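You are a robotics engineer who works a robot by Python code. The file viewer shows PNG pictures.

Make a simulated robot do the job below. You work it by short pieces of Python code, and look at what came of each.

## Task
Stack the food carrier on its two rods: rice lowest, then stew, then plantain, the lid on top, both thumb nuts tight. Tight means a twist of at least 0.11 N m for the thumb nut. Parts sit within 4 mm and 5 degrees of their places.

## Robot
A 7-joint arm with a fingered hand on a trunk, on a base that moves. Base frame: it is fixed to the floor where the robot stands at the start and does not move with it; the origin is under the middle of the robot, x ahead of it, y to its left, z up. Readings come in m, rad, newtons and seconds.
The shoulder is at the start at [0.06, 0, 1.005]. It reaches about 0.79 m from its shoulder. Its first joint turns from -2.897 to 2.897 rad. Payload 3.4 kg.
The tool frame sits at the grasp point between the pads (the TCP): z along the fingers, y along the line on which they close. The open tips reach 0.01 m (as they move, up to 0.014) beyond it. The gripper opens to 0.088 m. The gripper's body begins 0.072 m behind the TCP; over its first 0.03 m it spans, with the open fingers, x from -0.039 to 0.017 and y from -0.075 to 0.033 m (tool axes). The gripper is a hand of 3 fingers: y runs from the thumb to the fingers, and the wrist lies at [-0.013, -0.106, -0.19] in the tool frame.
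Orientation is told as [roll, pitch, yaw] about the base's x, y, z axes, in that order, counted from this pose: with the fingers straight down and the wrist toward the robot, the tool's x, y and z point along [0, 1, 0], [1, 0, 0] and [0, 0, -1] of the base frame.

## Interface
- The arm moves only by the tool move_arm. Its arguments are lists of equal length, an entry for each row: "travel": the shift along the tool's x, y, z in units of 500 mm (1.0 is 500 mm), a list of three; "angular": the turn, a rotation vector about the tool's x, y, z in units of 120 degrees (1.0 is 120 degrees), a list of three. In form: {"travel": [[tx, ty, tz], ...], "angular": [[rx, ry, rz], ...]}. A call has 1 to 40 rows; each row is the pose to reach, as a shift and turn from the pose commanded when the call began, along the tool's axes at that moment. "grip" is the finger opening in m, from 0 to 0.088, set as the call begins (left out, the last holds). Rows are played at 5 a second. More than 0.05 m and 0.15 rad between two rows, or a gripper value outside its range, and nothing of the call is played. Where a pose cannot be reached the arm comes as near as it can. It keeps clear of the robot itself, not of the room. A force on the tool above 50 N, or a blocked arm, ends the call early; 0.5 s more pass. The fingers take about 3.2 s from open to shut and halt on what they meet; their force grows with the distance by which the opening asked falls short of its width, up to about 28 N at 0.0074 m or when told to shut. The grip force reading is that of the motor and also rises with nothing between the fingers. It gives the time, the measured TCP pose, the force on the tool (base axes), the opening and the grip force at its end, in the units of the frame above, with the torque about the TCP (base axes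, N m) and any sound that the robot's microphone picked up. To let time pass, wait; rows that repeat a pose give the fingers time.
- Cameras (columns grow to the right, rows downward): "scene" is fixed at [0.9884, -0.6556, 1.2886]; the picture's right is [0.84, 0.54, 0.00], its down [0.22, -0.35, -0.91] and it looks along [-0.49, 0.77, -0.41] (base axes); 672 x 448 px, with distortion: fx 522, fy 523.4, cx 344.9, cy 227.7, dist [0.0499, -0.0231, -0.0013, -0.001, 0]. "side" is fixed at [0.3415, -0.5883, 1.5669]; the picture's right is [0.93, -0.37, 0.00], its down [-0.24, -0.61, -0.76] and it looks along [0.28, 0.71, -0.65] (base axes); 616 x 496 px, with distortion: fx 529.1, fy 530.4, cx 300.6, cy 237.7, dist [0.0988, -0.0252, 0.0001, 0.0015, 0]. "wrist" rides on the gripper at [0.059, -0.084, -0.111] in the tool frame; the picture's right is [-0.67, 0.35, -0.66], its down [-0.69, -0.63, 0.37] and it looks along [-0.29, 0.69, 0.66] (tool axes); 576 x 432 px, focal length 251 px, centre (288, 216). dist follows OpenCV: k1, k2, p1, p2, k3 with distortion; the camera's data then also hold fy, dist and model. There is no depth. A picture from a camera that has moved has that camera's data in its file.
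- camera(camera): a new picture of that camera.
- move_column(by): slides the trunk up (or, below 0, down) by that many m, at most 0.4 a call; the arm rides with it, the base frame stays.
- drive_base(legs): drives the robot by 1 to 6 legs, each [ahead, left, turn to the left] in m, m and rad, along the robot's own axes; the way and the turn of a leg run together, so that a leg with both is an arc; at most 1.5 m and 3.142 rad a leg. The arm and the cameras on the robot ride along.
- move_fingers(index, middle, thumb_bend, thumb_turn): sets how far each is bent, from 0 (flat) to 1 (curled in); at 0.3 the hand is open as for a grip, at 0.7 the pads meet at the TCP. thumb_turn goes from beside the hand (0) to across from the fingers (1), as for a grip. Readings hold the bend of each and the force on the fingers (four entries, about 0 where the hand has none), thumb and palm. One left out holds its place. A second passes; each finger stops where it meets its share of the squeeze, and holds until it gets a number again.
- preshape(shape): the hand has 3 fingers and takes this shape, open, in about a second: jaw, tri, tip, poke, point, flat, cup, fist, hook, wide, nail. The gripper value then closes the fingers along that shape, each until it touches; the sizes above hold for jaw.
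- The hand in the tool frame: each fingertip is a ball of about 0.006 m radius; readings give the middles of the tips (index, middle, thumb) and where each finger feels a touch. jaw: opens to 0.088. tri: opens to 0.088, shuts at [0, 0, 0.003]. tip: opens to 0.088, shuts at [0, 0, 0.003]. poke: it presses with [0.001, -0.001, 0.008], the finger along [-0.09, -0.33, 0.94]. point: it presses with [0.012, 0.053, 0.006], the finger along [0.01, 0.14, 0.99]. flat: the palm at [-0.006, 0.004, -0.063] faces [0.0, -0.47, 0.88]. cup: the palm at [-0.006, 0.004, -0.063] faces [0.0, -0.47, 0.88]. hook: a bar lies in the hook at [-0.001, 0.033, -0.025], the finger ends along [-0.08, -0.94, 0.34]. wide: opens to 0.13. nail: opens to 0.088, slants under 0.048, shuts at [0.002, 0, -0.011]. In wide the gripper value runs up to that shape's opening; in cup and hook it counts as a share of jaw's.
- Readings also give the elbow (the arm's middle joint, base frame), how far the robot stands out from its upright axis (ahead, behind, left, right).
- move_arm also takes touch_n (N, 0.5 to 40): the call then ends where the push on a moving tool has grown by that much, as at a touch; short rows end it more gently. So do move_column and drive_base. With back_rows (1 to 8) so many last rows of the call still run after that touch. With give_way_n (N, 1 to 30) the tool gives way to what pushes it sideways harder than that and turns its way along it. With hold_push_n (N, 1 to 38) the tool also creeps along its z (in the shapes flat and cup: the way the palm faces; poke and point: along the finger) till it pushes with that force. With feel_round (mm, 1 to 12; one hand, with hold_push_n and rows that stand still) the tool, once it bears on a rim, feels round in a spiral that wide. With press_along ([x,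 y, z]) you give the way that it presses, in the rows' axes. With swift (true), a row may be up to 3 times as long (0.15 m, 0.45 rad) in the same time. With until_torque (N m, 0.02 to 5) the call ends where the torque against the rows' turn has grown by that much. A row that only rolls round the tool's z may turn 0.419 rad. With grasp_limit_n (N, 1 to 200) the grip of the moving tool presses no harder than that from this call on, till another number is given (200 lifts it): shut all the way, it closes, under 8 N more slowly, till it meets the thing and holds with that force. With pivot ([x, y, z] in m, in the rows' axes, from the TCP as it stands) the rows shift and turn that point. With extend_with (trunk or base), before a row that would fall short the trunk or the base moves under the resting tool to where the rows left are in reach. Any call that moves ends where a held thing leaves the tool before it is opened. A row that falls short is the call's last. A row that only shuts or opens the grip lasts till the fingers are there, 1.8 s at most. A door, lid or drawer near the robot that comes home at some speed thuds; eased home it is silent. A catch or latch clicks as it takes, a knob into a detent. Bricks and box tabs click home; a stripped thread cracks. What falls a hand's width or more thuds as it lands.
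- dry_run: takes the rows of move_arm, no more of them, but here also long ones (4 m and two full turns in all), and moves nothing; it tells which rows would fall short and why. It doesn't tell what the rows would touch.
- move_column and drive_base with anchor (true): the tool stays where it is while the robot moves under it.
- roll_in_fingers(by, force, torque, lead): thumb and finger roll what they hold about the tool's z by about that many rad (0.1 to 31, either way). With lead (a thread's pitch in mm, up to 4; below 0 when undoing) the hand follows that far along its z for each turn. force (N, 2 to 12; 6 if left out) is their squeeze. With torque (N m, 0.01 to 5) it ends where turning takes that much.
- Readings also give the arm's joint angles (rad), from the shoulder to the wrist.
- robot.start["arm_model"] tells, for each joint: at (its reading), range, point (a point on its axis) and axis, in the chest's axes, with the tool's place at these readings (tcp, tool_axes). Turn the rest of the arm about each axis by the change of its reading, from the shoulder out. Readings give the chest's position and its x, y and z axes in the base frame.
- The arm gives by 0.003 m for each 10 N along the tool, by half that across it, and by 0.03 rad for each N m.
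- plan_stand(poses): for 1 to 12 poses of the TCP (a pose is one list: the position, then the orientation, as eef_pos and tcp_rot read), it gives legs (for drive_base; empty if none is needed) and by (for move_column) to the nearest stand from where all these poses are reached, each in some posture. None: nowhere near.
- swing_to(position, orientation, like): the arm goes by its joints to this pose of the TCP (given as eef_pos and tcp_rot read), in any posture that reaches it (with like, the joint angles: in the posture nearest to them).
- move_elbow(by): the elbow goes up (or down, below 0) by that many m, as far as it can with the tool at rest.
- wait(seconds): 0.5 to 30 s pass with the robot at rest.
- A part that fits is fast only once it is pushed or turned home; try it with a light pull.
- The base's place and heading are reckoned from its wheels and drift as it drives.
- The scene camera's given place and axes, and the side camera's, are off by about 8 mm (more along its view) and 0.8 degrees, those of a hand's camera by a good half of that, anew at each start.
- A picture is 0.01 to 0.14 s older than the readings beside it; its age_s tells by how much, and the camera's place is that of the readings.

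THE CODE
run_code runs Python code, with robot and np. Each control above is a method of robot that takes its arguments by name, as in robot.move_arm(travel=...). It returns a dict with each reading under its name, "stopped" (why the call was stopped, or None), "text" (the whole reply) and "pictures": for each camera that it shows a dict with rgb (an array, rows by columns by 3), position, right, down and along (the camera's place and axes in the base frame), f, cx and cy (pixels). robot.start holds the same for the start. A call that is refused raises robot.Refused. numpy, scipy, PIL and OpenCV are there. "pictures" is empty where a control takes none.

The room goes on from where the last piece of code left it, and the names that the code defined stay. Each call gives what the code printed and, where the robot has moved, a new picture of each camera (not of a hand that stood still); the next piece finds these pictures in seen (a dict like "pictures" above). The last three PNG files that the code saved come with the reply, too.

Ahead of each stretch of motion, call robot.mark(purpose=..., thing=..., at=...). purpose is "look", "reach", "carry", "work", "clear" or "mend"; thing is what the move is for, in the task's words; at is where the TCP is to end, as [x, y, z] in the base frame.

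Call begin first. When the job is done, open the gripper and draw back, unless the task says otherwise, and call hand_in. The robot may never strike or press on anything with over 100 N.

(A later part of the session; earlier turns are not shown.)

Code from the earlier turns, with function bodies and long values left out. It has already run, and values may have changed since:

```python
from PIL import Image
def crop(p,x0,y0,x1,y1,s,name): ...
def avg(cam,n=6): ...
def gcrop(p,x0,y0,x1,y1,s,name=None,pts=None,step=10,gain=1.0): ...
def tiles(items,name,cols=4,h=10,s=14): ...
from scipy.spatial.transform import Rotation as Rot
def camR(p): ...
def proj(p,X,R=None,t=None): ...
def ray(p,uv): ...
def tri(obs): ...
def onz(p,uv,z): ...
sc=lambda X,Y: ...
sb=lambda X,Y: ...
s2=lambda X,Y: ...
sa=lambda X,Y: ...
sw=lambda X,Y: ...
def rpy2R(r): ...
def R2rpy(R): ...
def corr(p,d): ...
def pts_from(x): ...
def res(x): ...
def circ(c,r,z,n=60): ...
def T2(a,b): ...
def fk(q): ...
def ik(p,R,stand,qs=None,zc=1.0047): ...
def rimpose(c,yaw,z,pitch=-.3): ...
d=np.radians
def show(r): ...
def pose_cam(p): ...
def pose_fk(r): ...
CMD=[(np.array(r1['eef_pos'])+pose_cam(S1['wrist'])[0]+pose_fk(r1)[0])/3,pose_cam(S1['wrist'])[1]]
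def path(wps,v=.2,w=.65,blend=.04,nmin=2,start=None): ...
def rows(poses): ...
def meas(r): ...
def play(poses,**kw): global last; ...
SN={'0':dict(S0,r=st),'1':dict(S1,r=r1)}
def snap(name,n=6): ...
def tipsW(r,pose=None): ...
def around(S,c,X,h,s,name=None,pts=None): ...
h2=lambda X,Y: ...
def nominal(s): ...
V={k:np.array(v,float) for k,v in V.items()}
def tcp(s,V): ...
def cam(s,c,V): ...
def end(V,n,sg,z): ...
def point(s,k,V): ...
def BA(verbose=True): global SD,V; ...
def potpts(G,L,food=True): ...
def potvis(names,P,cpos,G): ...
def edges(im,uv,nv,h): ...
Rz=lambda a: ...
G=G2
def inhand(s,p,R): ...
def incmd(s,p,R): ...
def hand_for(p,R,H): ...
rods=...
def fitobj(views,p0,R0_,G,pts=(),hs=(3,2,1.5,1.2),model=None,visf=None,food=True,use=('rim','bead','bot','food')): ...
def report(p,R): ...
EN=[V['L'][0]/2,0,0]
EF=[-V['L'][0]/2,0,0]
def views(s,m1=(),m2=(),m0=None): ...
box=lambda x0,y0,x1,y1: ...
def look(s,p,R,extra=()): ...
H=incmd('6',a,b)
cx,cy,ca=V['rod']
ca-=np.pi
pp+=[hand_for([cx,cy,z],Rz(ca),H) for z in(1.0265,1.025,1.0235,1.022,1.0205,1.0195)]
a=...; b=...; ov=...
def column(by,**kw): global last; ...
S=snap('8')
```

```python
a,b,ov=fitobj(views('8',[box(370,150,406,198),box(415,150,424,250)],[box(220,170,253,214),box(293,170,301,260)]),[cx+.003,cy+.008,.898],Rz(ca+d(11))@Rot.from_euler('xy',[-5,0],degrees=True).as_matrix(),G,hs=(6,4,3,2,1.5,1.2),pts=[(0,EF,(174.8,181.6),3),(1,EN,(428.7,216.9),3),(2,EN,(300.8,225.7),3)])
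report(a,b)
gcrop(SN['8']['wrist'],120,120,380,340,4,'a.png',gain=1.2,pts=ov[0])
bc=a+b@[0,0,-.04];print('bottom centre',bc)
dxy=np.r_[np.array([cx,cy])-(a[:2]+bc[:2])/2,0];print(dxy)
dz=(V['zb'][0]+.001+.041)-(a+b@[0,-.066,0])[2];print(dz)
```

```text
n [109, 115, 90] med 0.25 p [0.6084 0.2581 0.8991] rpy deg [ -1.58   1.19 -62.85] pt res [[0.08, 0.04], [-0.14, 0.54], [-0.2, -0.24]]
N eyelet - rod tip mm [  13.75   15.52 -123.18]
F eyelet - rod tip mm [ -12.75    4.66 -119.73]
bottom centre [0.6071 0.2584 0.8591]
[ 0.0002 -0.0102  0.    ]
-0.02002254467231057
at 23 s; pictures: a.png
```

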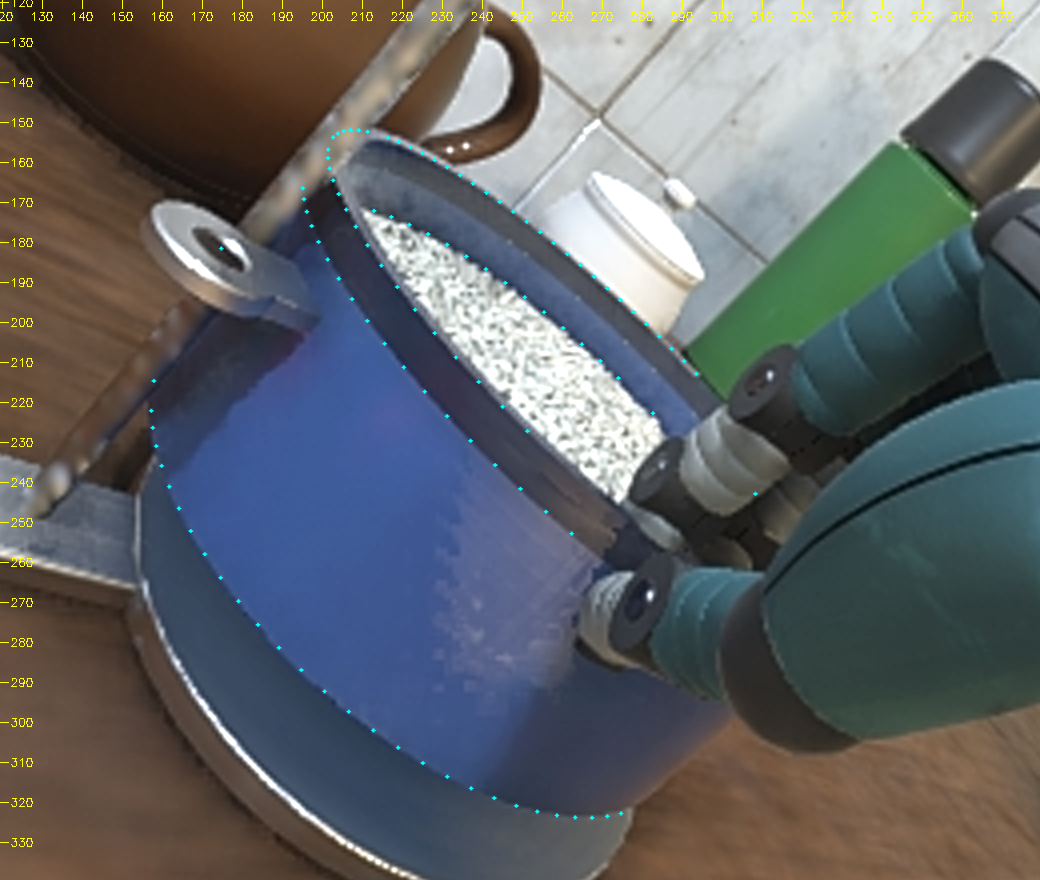

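```python
H=incmd('8',a,b)
R_=Rz(d(4.5))@b
pp=path([hand_for([cx-.001,cy+.002,.892],R_,H),hand_for([cx-.001,cy+.002,.8785],R_,H)],v=.022,w=.2,blend=.004)
t=robot.dry_run(**rows(pp))['text'];print(t)
r=play(pp,touch_n=6);S=snap('9')
gcrop(S['wrist'],100,120,380,360,4,'a.png',gain=1.2,pts=ov[0]);gcrop(S['scene'],360,140,490,270,7,'b.png',gain=1.3);gcrop(S['side'],210,160,330,280,8,'c.png',gain=1.3)
```

```text
every row is in reach
fingertips at the last pose, as now bent (base frame): [[0.547, 0.252, 0.885], [0.547, 0.238, 0.884], [0.537, 0.249, 0.88]]
stopped stopped in row 10: the force on the tool changed by as much as was asked; the commanded pose now lies on the row's line, as far along as the tool got; clock 26.1; eef_pos [0.5428, 0.2468, 0.8887]; tcp_rot [0.093, -0.569, -0.178]; ft_force [0.7, 0.4, -1.9]; wrist_torque [-0.02, 0.25, 0.06]; gripper_width 0.0; gripper_force 28.4; bend [0.7, 0.71, 0.7, 1.0]; finger forces [23.4, 12.0, 0.1, 0.1, 32.0, 0.1]; joint angles [-1.936, 1.948, -2.087, 2.283, 1.367, 0.995, 0.236]; chest position [0.1777, -0.0287, 0.8866]; {'touch': [[0.0045, 0.0044, -0.003], [-0.009, 0.001, 0.0021], [0.0021, -0.0037, 0.0041]], "joints allow a turn about the tool's z of": [2.793, 0.0], 'stopped in row 10': "the force on the tool changed by as much as was asked; the commanded pose now lies on the row's line, as far along as the tool got"}
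cmd [0.5428 0.2468 0.8887] [ 0.093 -0.569 -0.178] fk [0.5429 0.2473 0.8884]
at 26 s; pictures: scene, wrist, side, a.png, b.png, c.png
```

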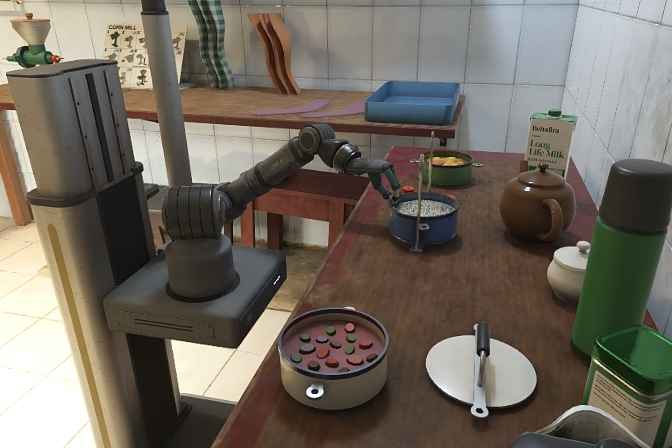

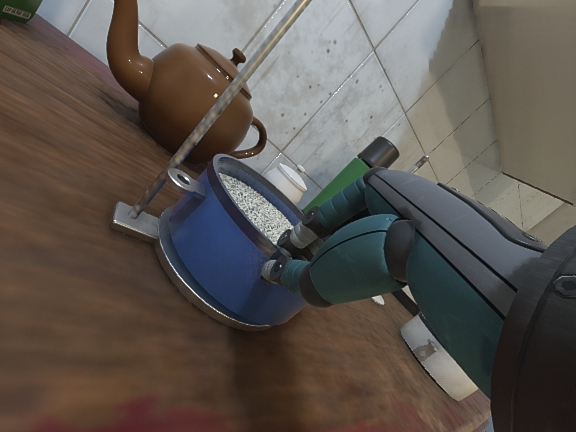

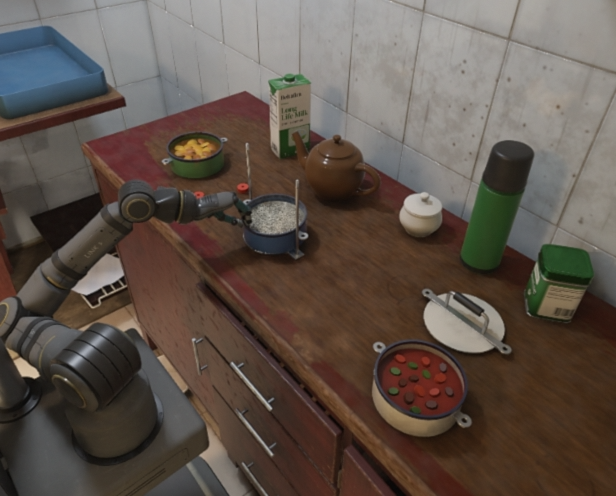

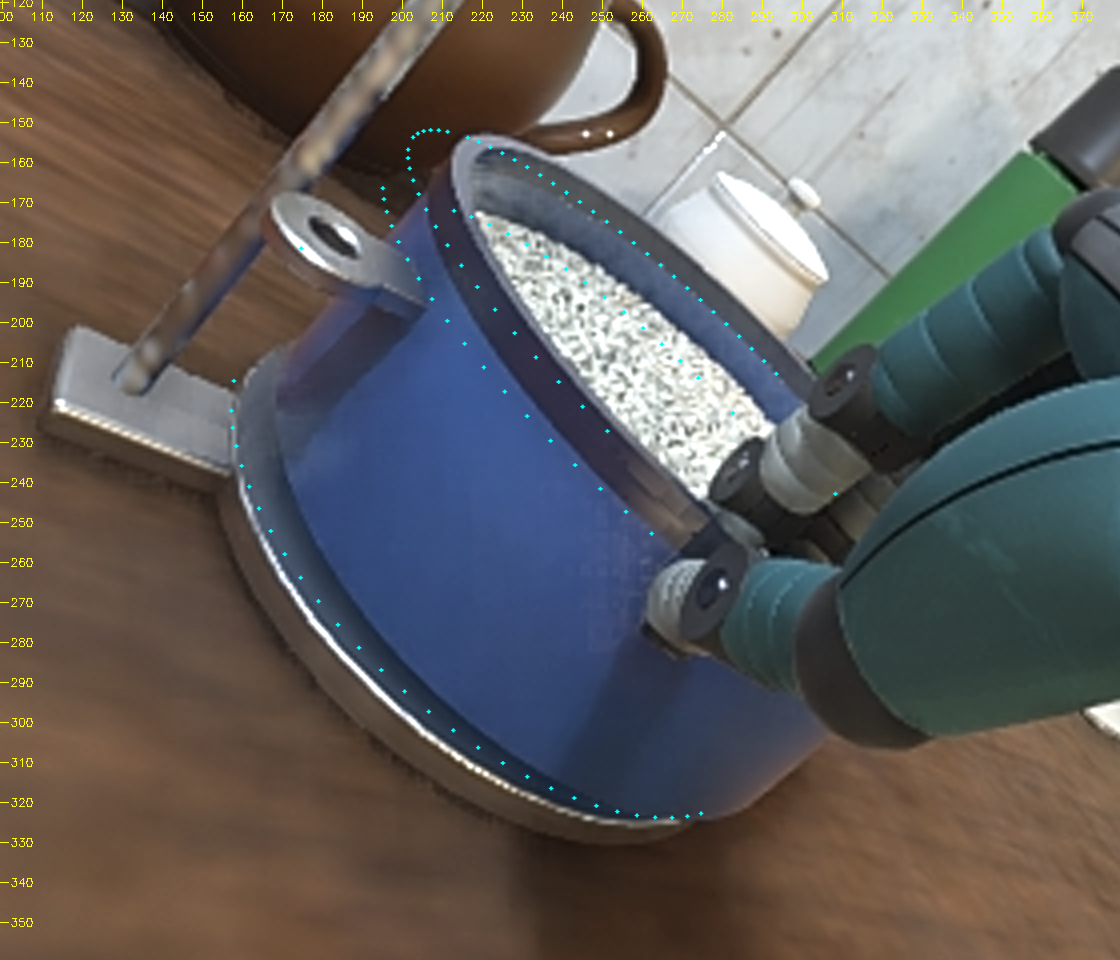

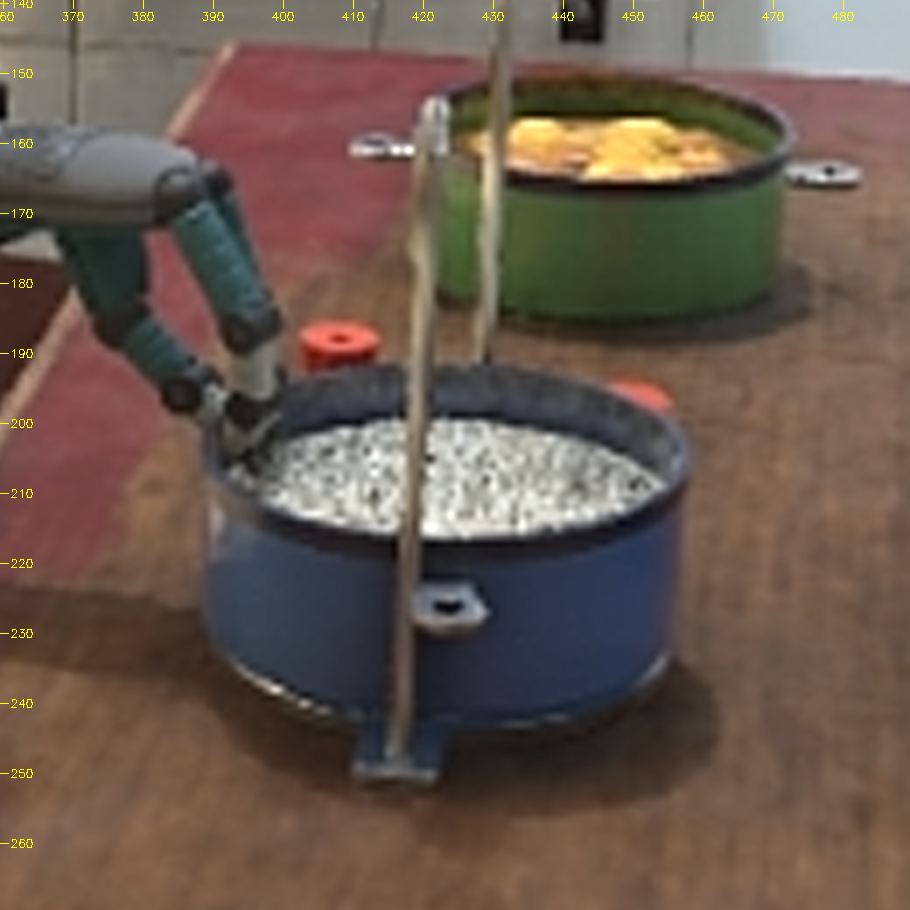

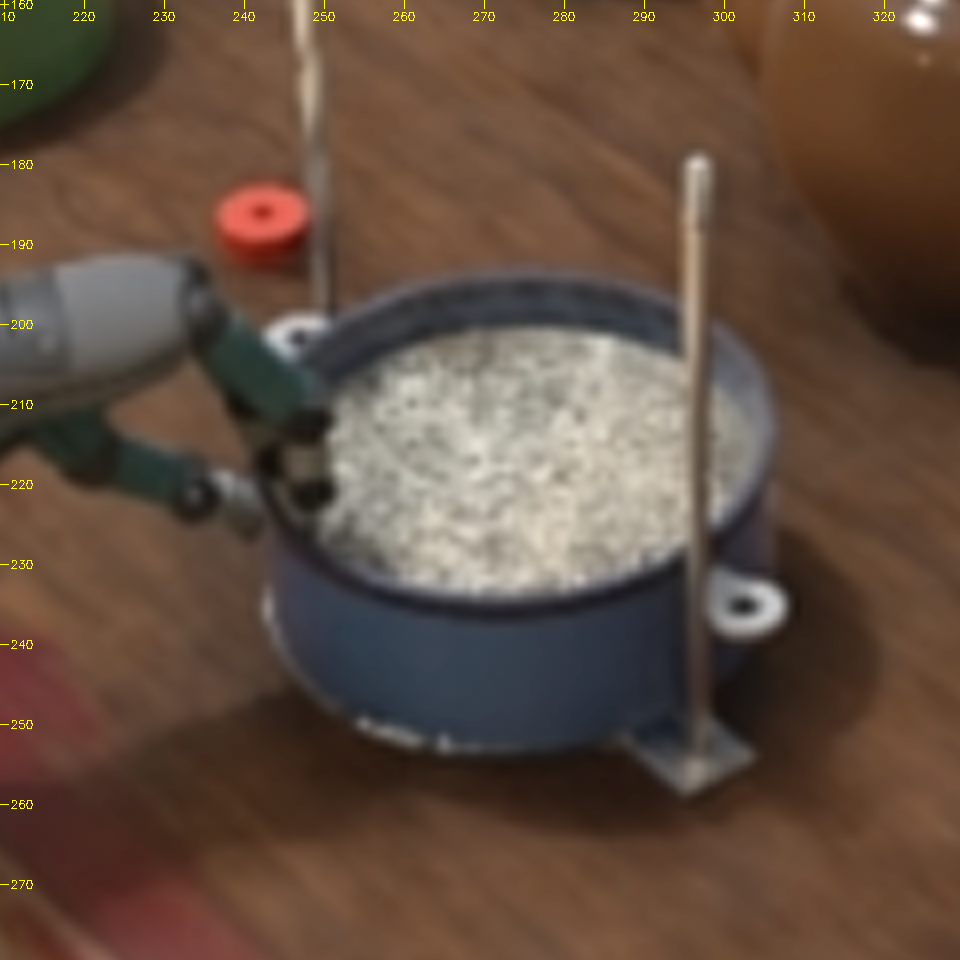

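```python
yawE=ca+np.pi/2+d(9)
robot.mark(purpose='mend',thing='rice pot',at=[cx,cy,.887])
r=robot.preshape(shape='wide');show(r);print(r['fingertips']);last=r
e=R2rpy(CMD[1])
pp=path([(CMD[0]+[0.005,0,.05],rpy2R([e[0]/2,e[1]/2,e[2]+.2])),([cx,cy-.004,.94],rpy2R([0,0,yawE])),([cx,cy-.004,.915],rpy2R([0,0,yawE]))],v=.1,w=.5,blend=.02)
t=robot.dry_run(**rows(pp))['text'];print(t)
if t.startswith('every row'):
    r=play(pp,grip=0.09);print(r['fingertips'],r['elbow']);S=snap('10')
    gcrop(S['wrist'],0,100,400,432,3,'a.png',gain=1.2,step=20);gcrop(S['scene'],360,120,490,270,7,'b.png',gain=1.3);gcrop(S['side'],200,140,330,280,7,'c.png',gain=1.3)
```

```text
stopped None; clock 27.0; eef_pos [0.5423, 0.2467, 0.8885]; tcp_rot [0.092, -0.569, -0.176]; ft_force [-0.6, 0.3, -0.2]; wrist_torque [0.05, 0.01, -0.03]; gripper_width 0.1233; gripper_force 0.0; bend [0.17, 0.19, 0.01, 1.0]; finger forces [0.0, 0.0, 0.1, 0.0, 0.0, 0.0]; joint angles [-1.937, 1.948, -2.086, 2.285, 1.367, 0.995, 0.237]; chest position [0.1775, -0.0288, 0.8866]; {}
[[0.005, 0.0672, -0.0088], [-0.01, 0.0669, -0.0067], [0.0006, -0.0658, -0.0079]]
every row is in reach
fingertips at the last pose, as now bent (base frame): [[0.666, 0.279, 0.924], [0.672, 0.265, 0.922], [0.545, 0.214, 0.925]]
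stopped None; clock 30.1; eef_pos [0.6077, 0.244, 0.9152]; tcp_rot [0.004, 0.002, 0.455]; ft_force [1.0, -0.2, 0.7]; wrist_torque [0.0, 0.0, -0.02]; gripper_width 0.0886; gripper_force 0.0; bend [0.32, 0.29, 0.34, 0.97]; finger forces [0.0, 0.0, 0.0, 0.0, 0.0, 0.0]; joint angles [-1.484, 1.035, -1.937, 1.81, 1.339, 1.23, -0.656]; chest position [0.1778, -0.0288, 0.8866]; {"joints allow a turn about the tool's z of": [1.92, -1.92]}
cmd [0.6079 0.244  0.915 ] [0.     0.     0.4584] fk [0.6085 0.2442 0.9151] 
[[0.0046, 0.0465, 0.0034], [-0.0096, 0.0509, 0.003], [-0.0003, -0.0509, 0.0013]] [0.2159, 0.2067, 1.0296]
at 30 s; pictures: scene, wrist, side, a.png, b.png, c.png
```

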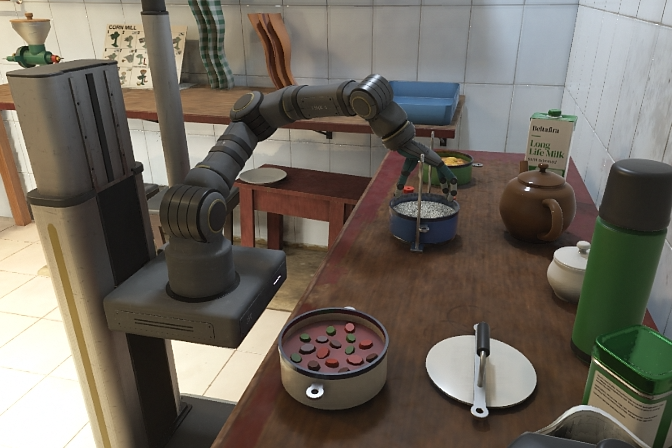

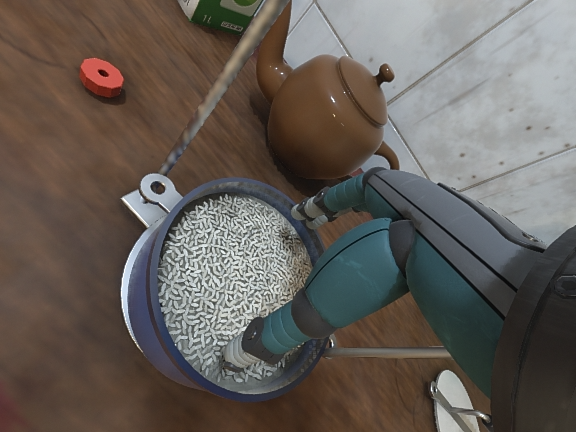

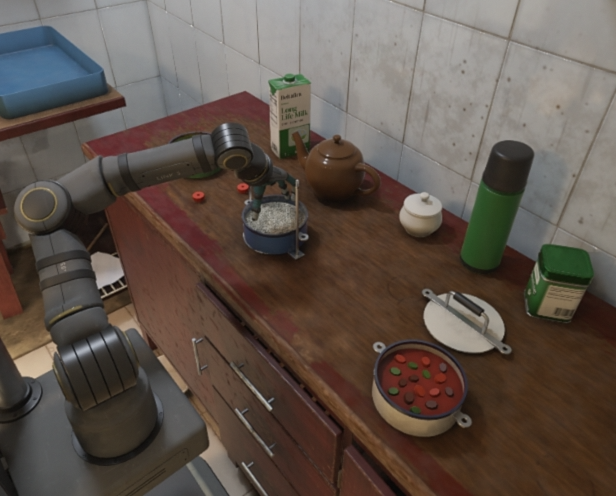

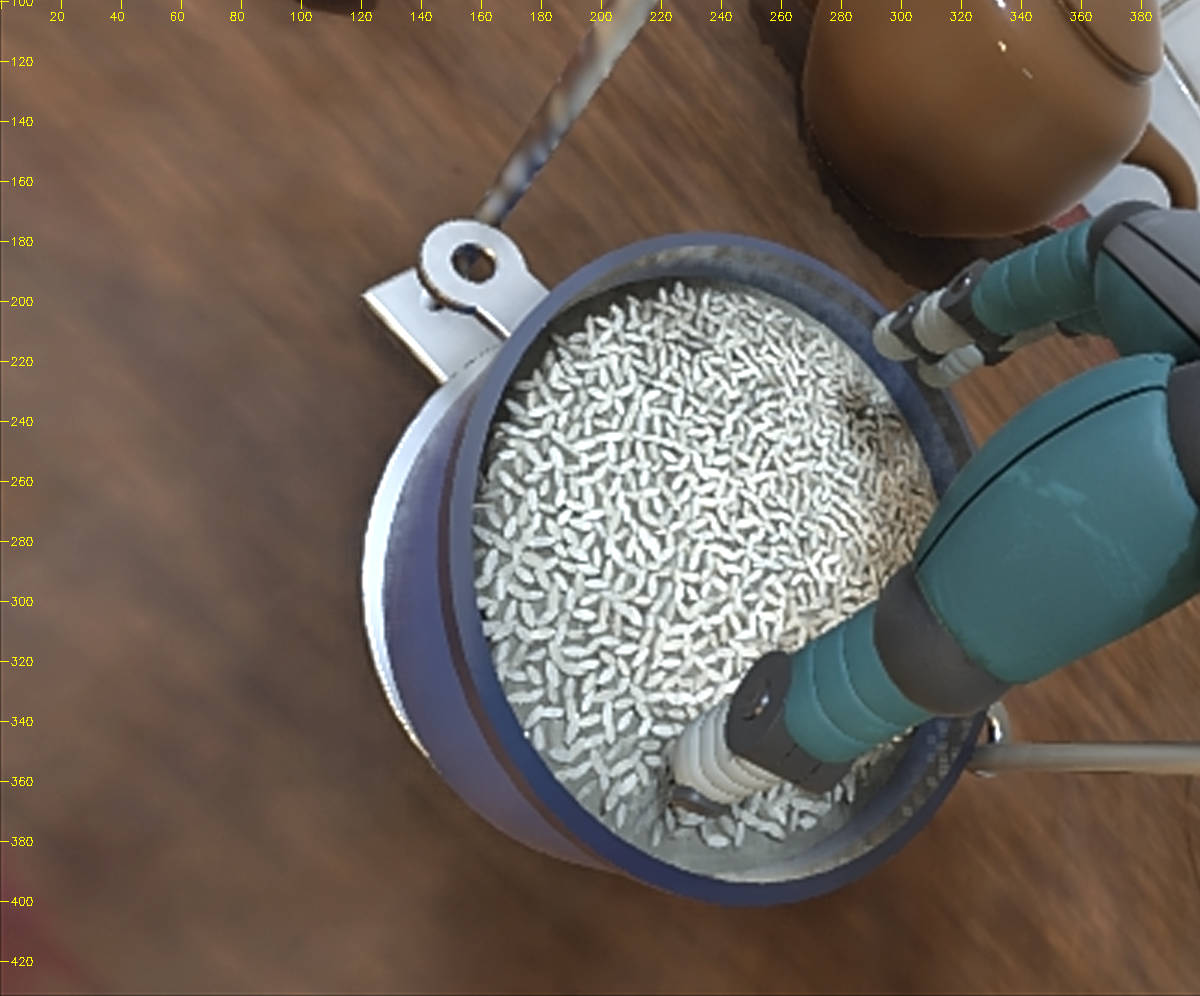

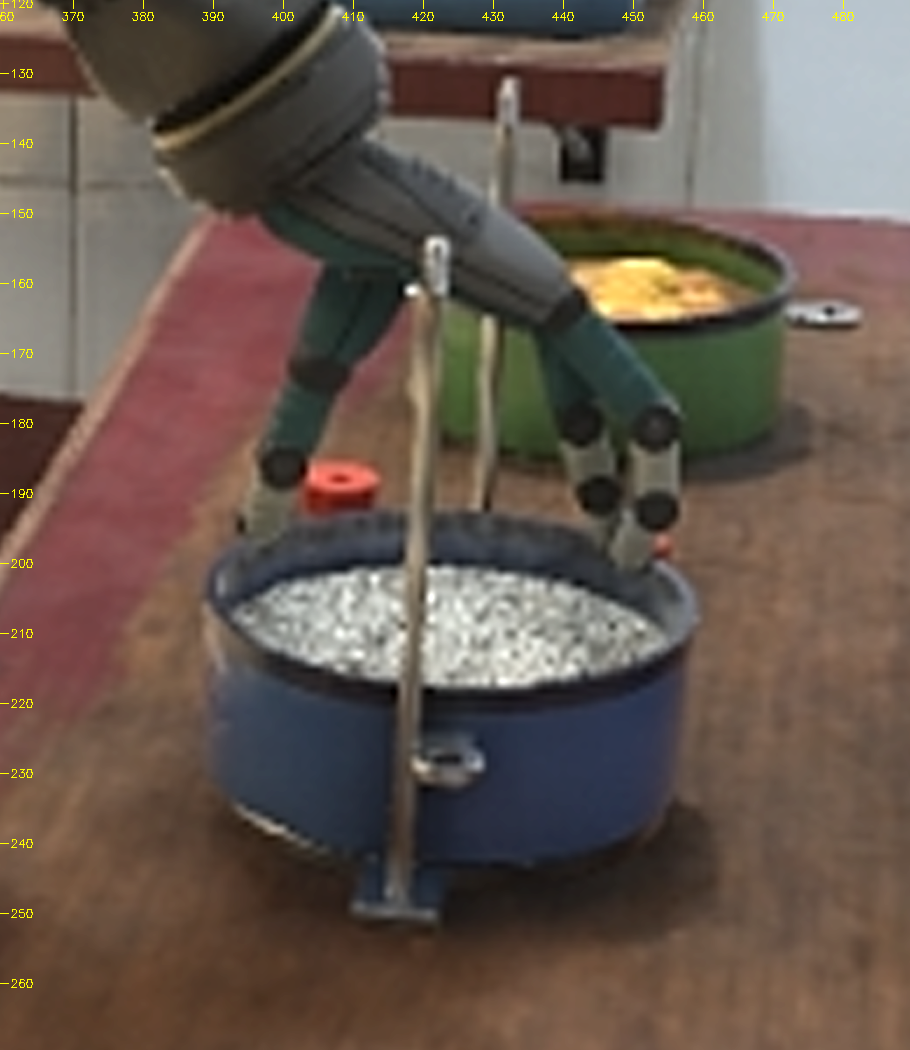

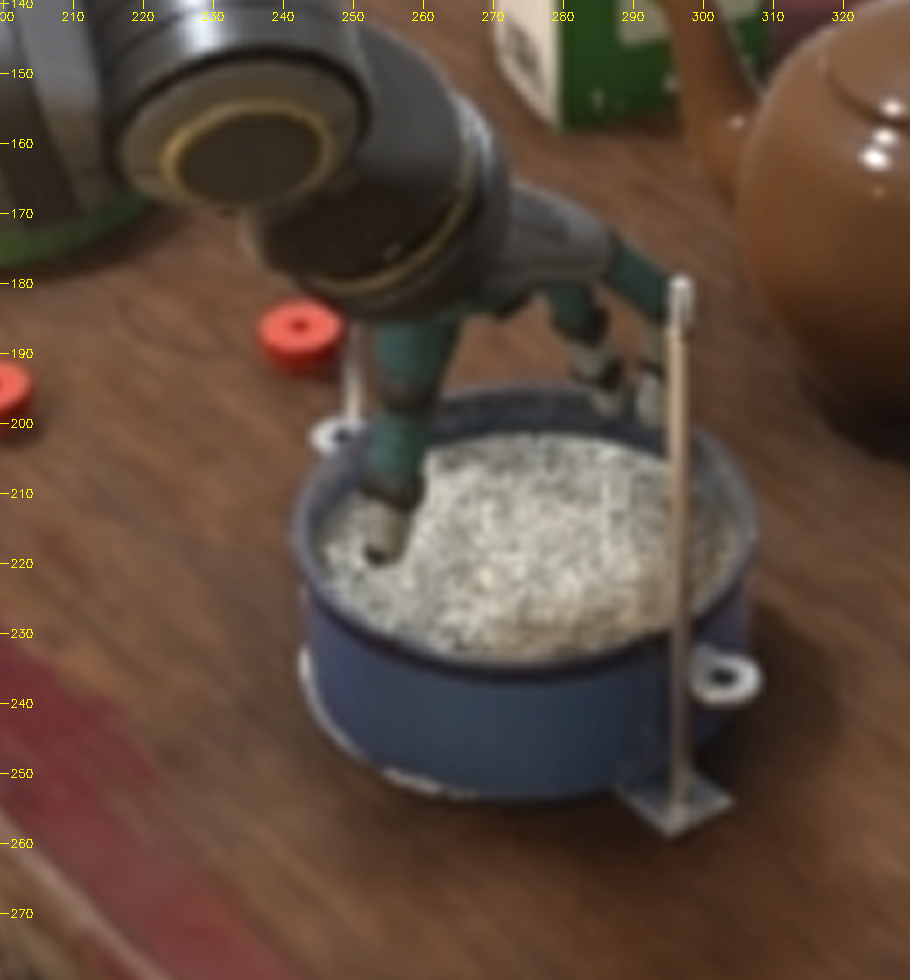

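```python
HW=np.array([(372,163),(355,173),(305,191),(287,205),(288,220),(303,232),(330,228),(300,284),(288,301),(250,315),(220,345),(220,372),(245,375),(285,365),(340,338),(405,295),(470,400),(490,432),(576,432),(576,220)],np.int32)
a,b,ov=fitobj(views('10',[box(390,150,405,199),box(440,150,460,203),box(415,150,424,250)],[box(248,170,264,222),box(280,170,301,202),box(293,170,301,260)],[HW]),[cx+.001,cy-.004,.880],Rz(ca+d(9)),G,hs=(6,4,3,2,1.5,1.2),pts=[(0,EF,(157.6,187.0),3),(1,EN,(423.3,228.0),3),(2,EN,(303.1,236.2),3),(2,EF,(248.7,201.8),3)])
print(tcp('10',V)[0],CMD[0])
yawE=Rot.from_matrix(b).as_euler('xyz')[2]+np.pi/2;RE=rpy2R([0,0,yawE])
pE=a+[0,0,.0075]+RE@[0.001,-.001,0]
r=play(path([(pE+[0,0,.015],RE),(pE,RE)],v=.04,blend=.005),touch_n=5)
r=play([(pE-[0,0,z],RE) for z in(.0005,.001,.002,.003,.003,.003)],grip=0.108);print(r['fingertips'])
S=snap('11')
gcrop(S['wrist'],100,100,400,400,4,'a.png',gain=1.2,step=20);gcrop(S['scene'],360,140,490,270,7,'b.png',gain=1.3);gcrop(S['side'],210,160,330,280,7,'c.png',gain=1.3)
```

```text
n [106, 126, 122] med 0.24 p [0.6107 0.2432 0.8825] rpy deg [ -0.73  -0.05 -65.5 ] pt res [[0.25, 0.04], [0.53, -0.32], [-0.12, -0.07], [-0.18, -0.23]]
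[0.6077 0.2442 0.9153] [0.6079 0.244  0.915 ]
stopped None; clock 31.8; eef_pos [0.6094, 0.2431, 0.8896]; tcp_rot [0.004, 0.003, 0.426]; ft_force [0.0, -0.2, 0.6]; wrist_torque [0.01, 0.0, 0.01]; gripper_width 0.0886; gripper_force 0.0; bend [0.31, 0.29, 0.34, 0.97]; finger forces [0.0, 0.0, 0.1, 0.1, 0.1, 0.0]; joint angles [-1.499, 1.065, -1.895, 1.871, 1.368, 1.169, -0.658]; chest position [0.1779, -0.0288, 0.8866]; {"joints allow a turn about the tool's z of": [1.92, -2.094]}
cmd [0.6094 0.2437 0.89  ] [0.     0.     0.4275] fk [0.6102 0.2426 0.8893] 
stopped None; clock 34.6; eef_pos [0.6075, 0.2432, 0.8861]; tcp_rot [0.007, 0.005, 0.426]; ft_force [-1.5, -1.1, 0.2]; wrist_torque [0.02, 0.01, 0.01]; gripper_width 0.1073; gripper_force 0.0; bend [0.26, 0.25, 0.02, 1.0]; finger forces [0.0, 1.4, 0.0, 0.0, 0.0, 0.0]; joint angles [-1.501, 1.063, -1.888, 1.876, 1.374, 1.168, -0.66]; chest position [0.1777, -0.0289, 0.8866]; {'mean force': [1.04, -0.34, 2.14], 'touch': [None, [-0.0097, 0.0658, -0.0088], None], "joints allow a turn about the tool's z of": [1.92, -2.094]}
cmd [0.6094 0.2437 0.887 ] [0.     0.     0.4275] fk [0.6087 0.2442 0.8865] 
[[0.0048, 0.0563, -0.0033], [-0.009, 0.0567, -0.0015], [-0.0005, -0.0573, -0.0031]]
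at 35 s; pictures: scene, wrist, side, a.png, b.png, c.png
```

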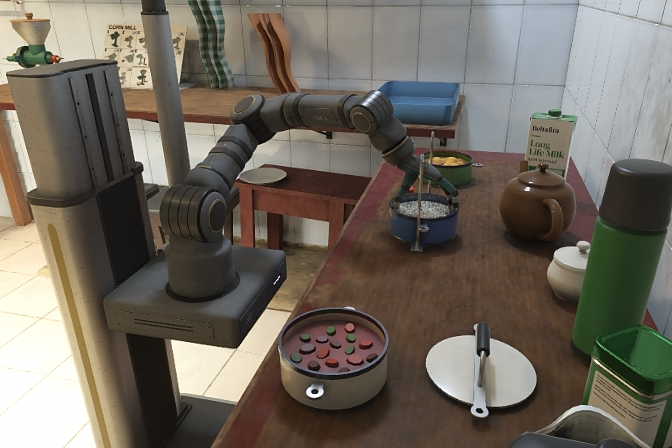

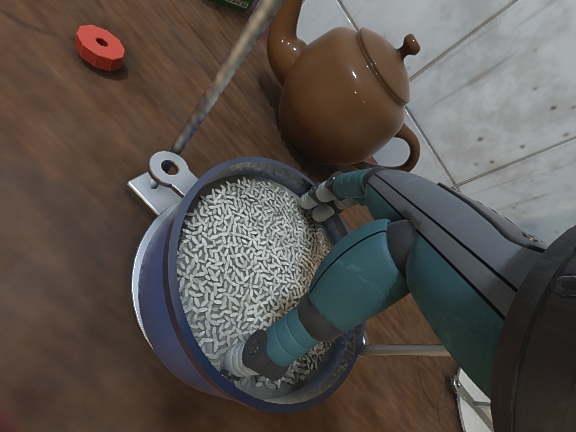

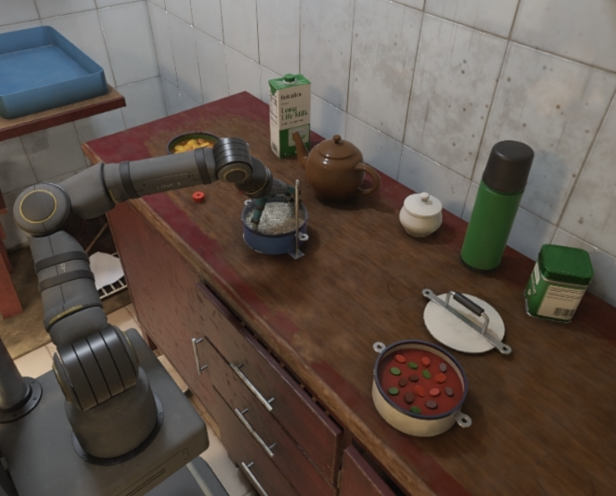

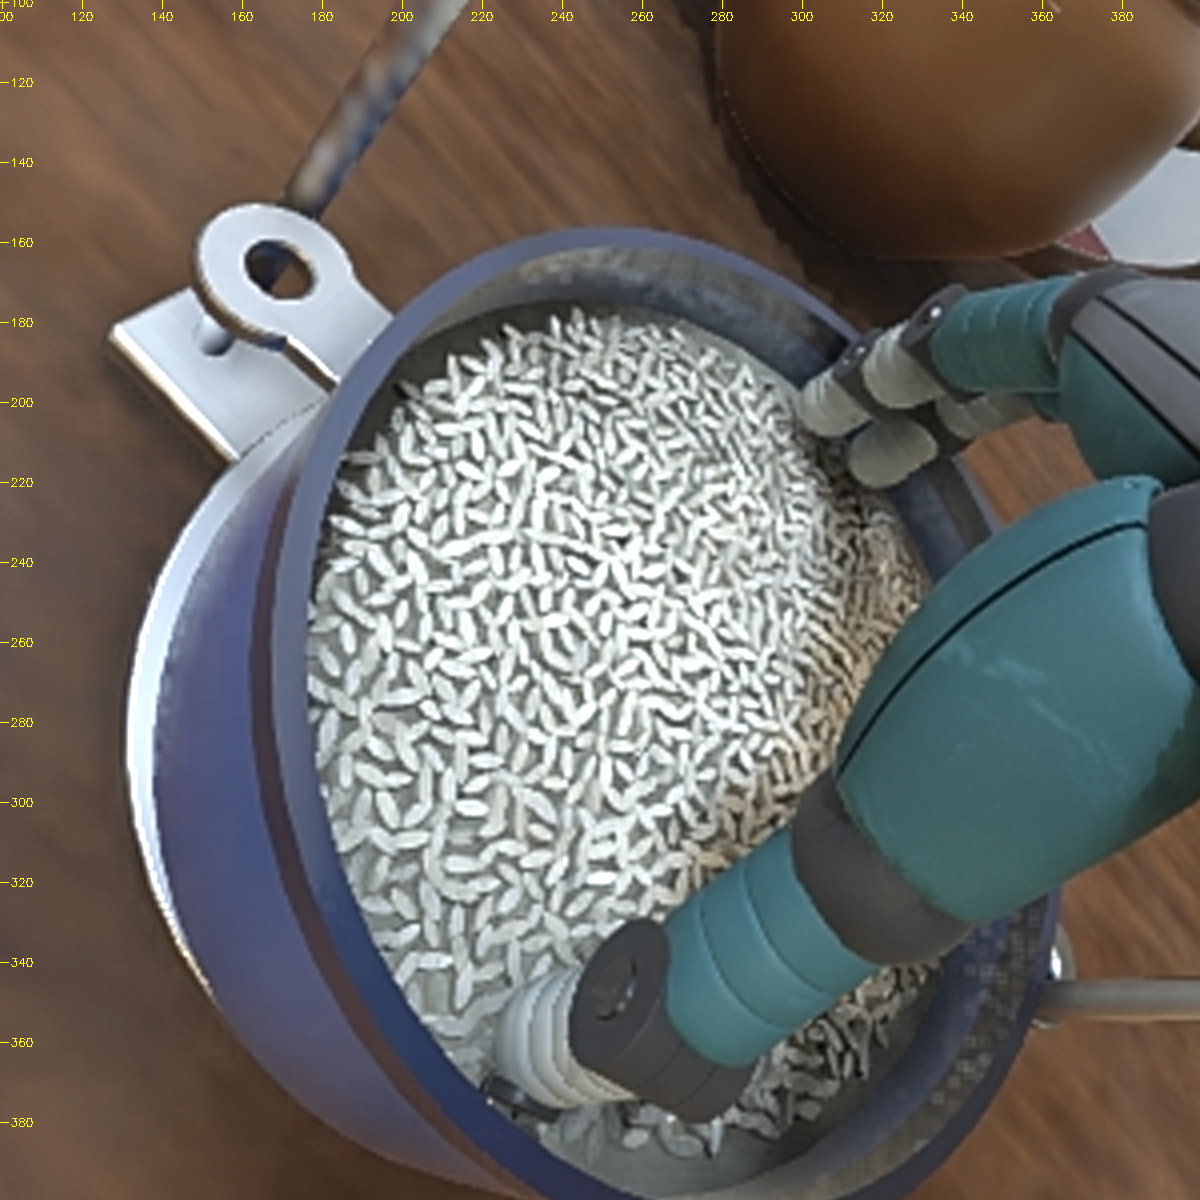

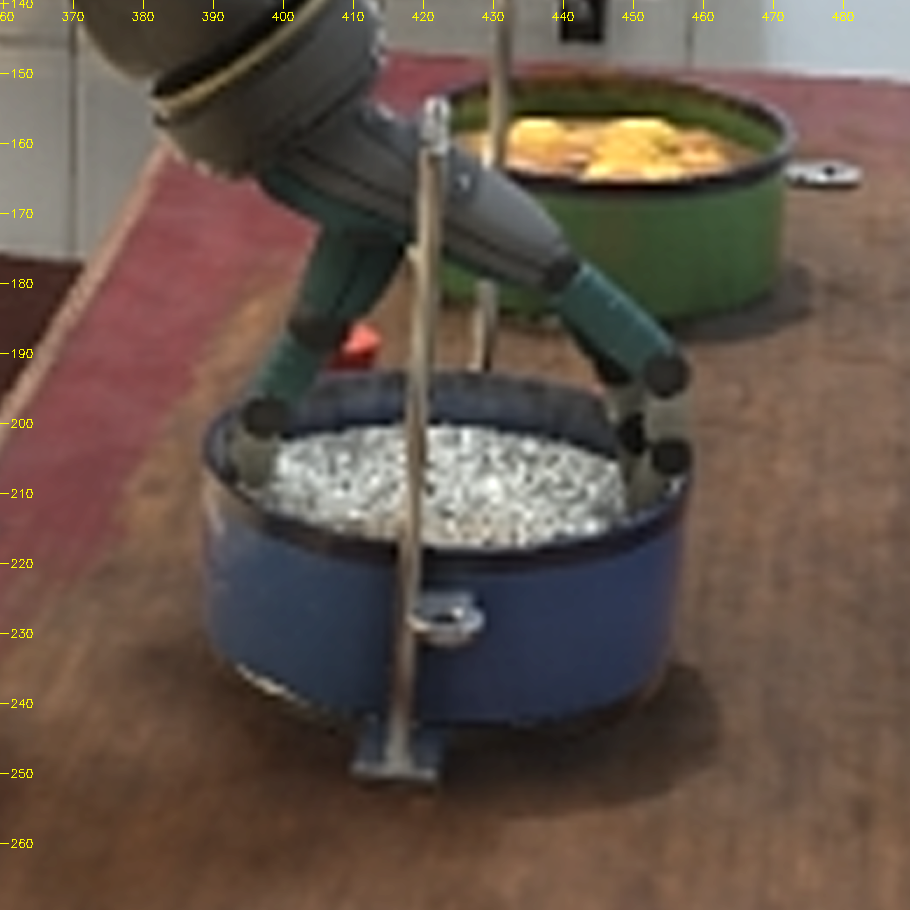

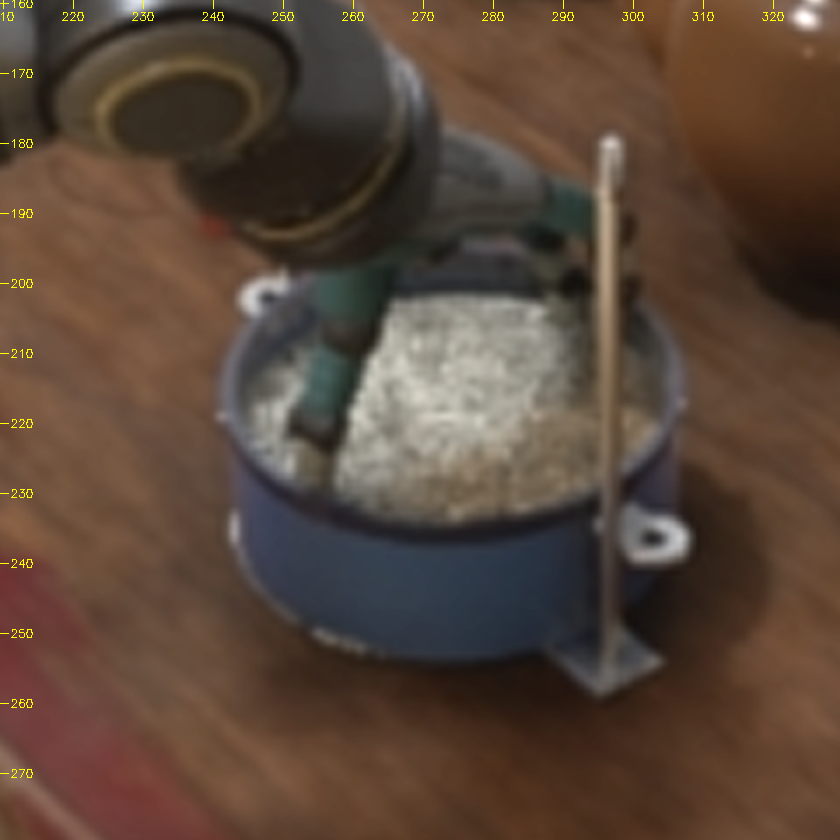

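```python
def fingers(**kw):
    global last
    r=robot.move_fingers(**kw);last=r;show(r);print(r['fingertips']);return r
r=fingers(index=0.27,middle=0.29,thumb_bend=0.3,thumb_turn=0.97)
pE=a+[0,0,.0062]+RE@[0.0,-.0065,0]
r=play(path([(pE,RE)],v=.03))
r=fingers(index=0.19,middle=0.19)
S=snap('12')
gcrop(S['wrist'],100,100,400,400,4,'a.png',gain=1.2,step=20);gcrop(S['scene'],360,140,490,270,7,'b.png',gain=1.3);gcrop(S['side'],210,160,330,280,7,'c.png',gain=1.3)
```

```text
stopped None; clock 36.0; eef_pos [0.6095, 0.2443, 0.8864]; tcp_rot [0.007, 0.003, 0.426]; ft_force [2.7, 1.0, 2.9]; wrist_torque [0.04, -0.16, -0.02]; gripper_width 0.0952; gripper_force 3.2; bend [0.27, 0.29, 0.19, 0.9]; finger forces [0.0, 3.0, 0.0, 0.0, 2.6, 0.0]; joint angles [-1.499, 1.063, -1.888, 1.873, 1.374, 1.168, -0.66]; chest position [0.1781, -0.0288, 0.8866]; {'mean force': [2.26, 0.71, 2.67], 'touch': [None, [-0.0093, 0.0557, 0.0082], [0.0154, -0.0638, 0.0015]]}
[[0.0048, 0.053, 0.001], [-0.0101, 0.0523, 0.0014], [0.0113, -0.057, -0.0011]]
stopped stopped in row 2: the held thing left the tool; the commanded pose is now the measured one; clock 37.7; eef_pos [0.6049, 0.2413, 0.888]; tcp_rot [0.003, 0.0, 0.432]; ft_force [2.6, 0.5, -1.5]; wrist_torque [0.0, -0.04, 0.01]; gripper_width 0.0943; gripper_force 1.2; bend [0.27, 0.28, 0.18, 0.9]; finger forces [0.0, 0.2, 0.1, 0.0, 2.5, 0.0]; joint angles [-1.518, 1.061, -1.902, 1.894, 1.37, 1.166, -0.67]; chest position [0.1781, -0.0288, 0.8866]; {'touch': [None, None, [0.0135, -0.0632, 0.0027]], "joints allow a turn about the tool's z of": [1.92, -2.094], 'stopped in row 2': 'the held thing left the tool; the commanded pose is now the measured one'}
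cmd [0.6049 0.2413 0.888 ] [0.003 0.    0.432] fk [0.606  0.2414 0.8879] 
stopped None; clock 38.8; eef_pos [0.604, 0.2415, 0.8876]; tcp_rot [0.007, 0.01, 0.428]; ft_force [-2.6, -1.5, 0.7]; wrist_torque [-0.07, 0.22, 0.01]; gripper_width 0.1012; gripper_force 9.7; bend [0.16, 0.2, 0.36, 0.91]; finger forces [1.3, 9.4, 0.0, 0.0, 9.3, 0.0]; joint angles [-1.513, 1.059, -1.901, 1.888, 1.363, 1.175, -0.665]; chest position [0.1776, -0.0289, 0.8866]; {'mean force': [-0.04, -0.3, 0.17], 'touch': [[0.011, 0.0703, -0.0043], [-0.0112, 0.0703, -0.0015], [0.0129, -0.0577, 0.0034]]}
[[0.0068, 0.0657, -0.0047], [-0.0082, 0.065, 0.0007], [0.0097, -0.0503, 0.0012]]
at 39 s; pictures: scene, wrist, side, a.png, b.png, c.png
```

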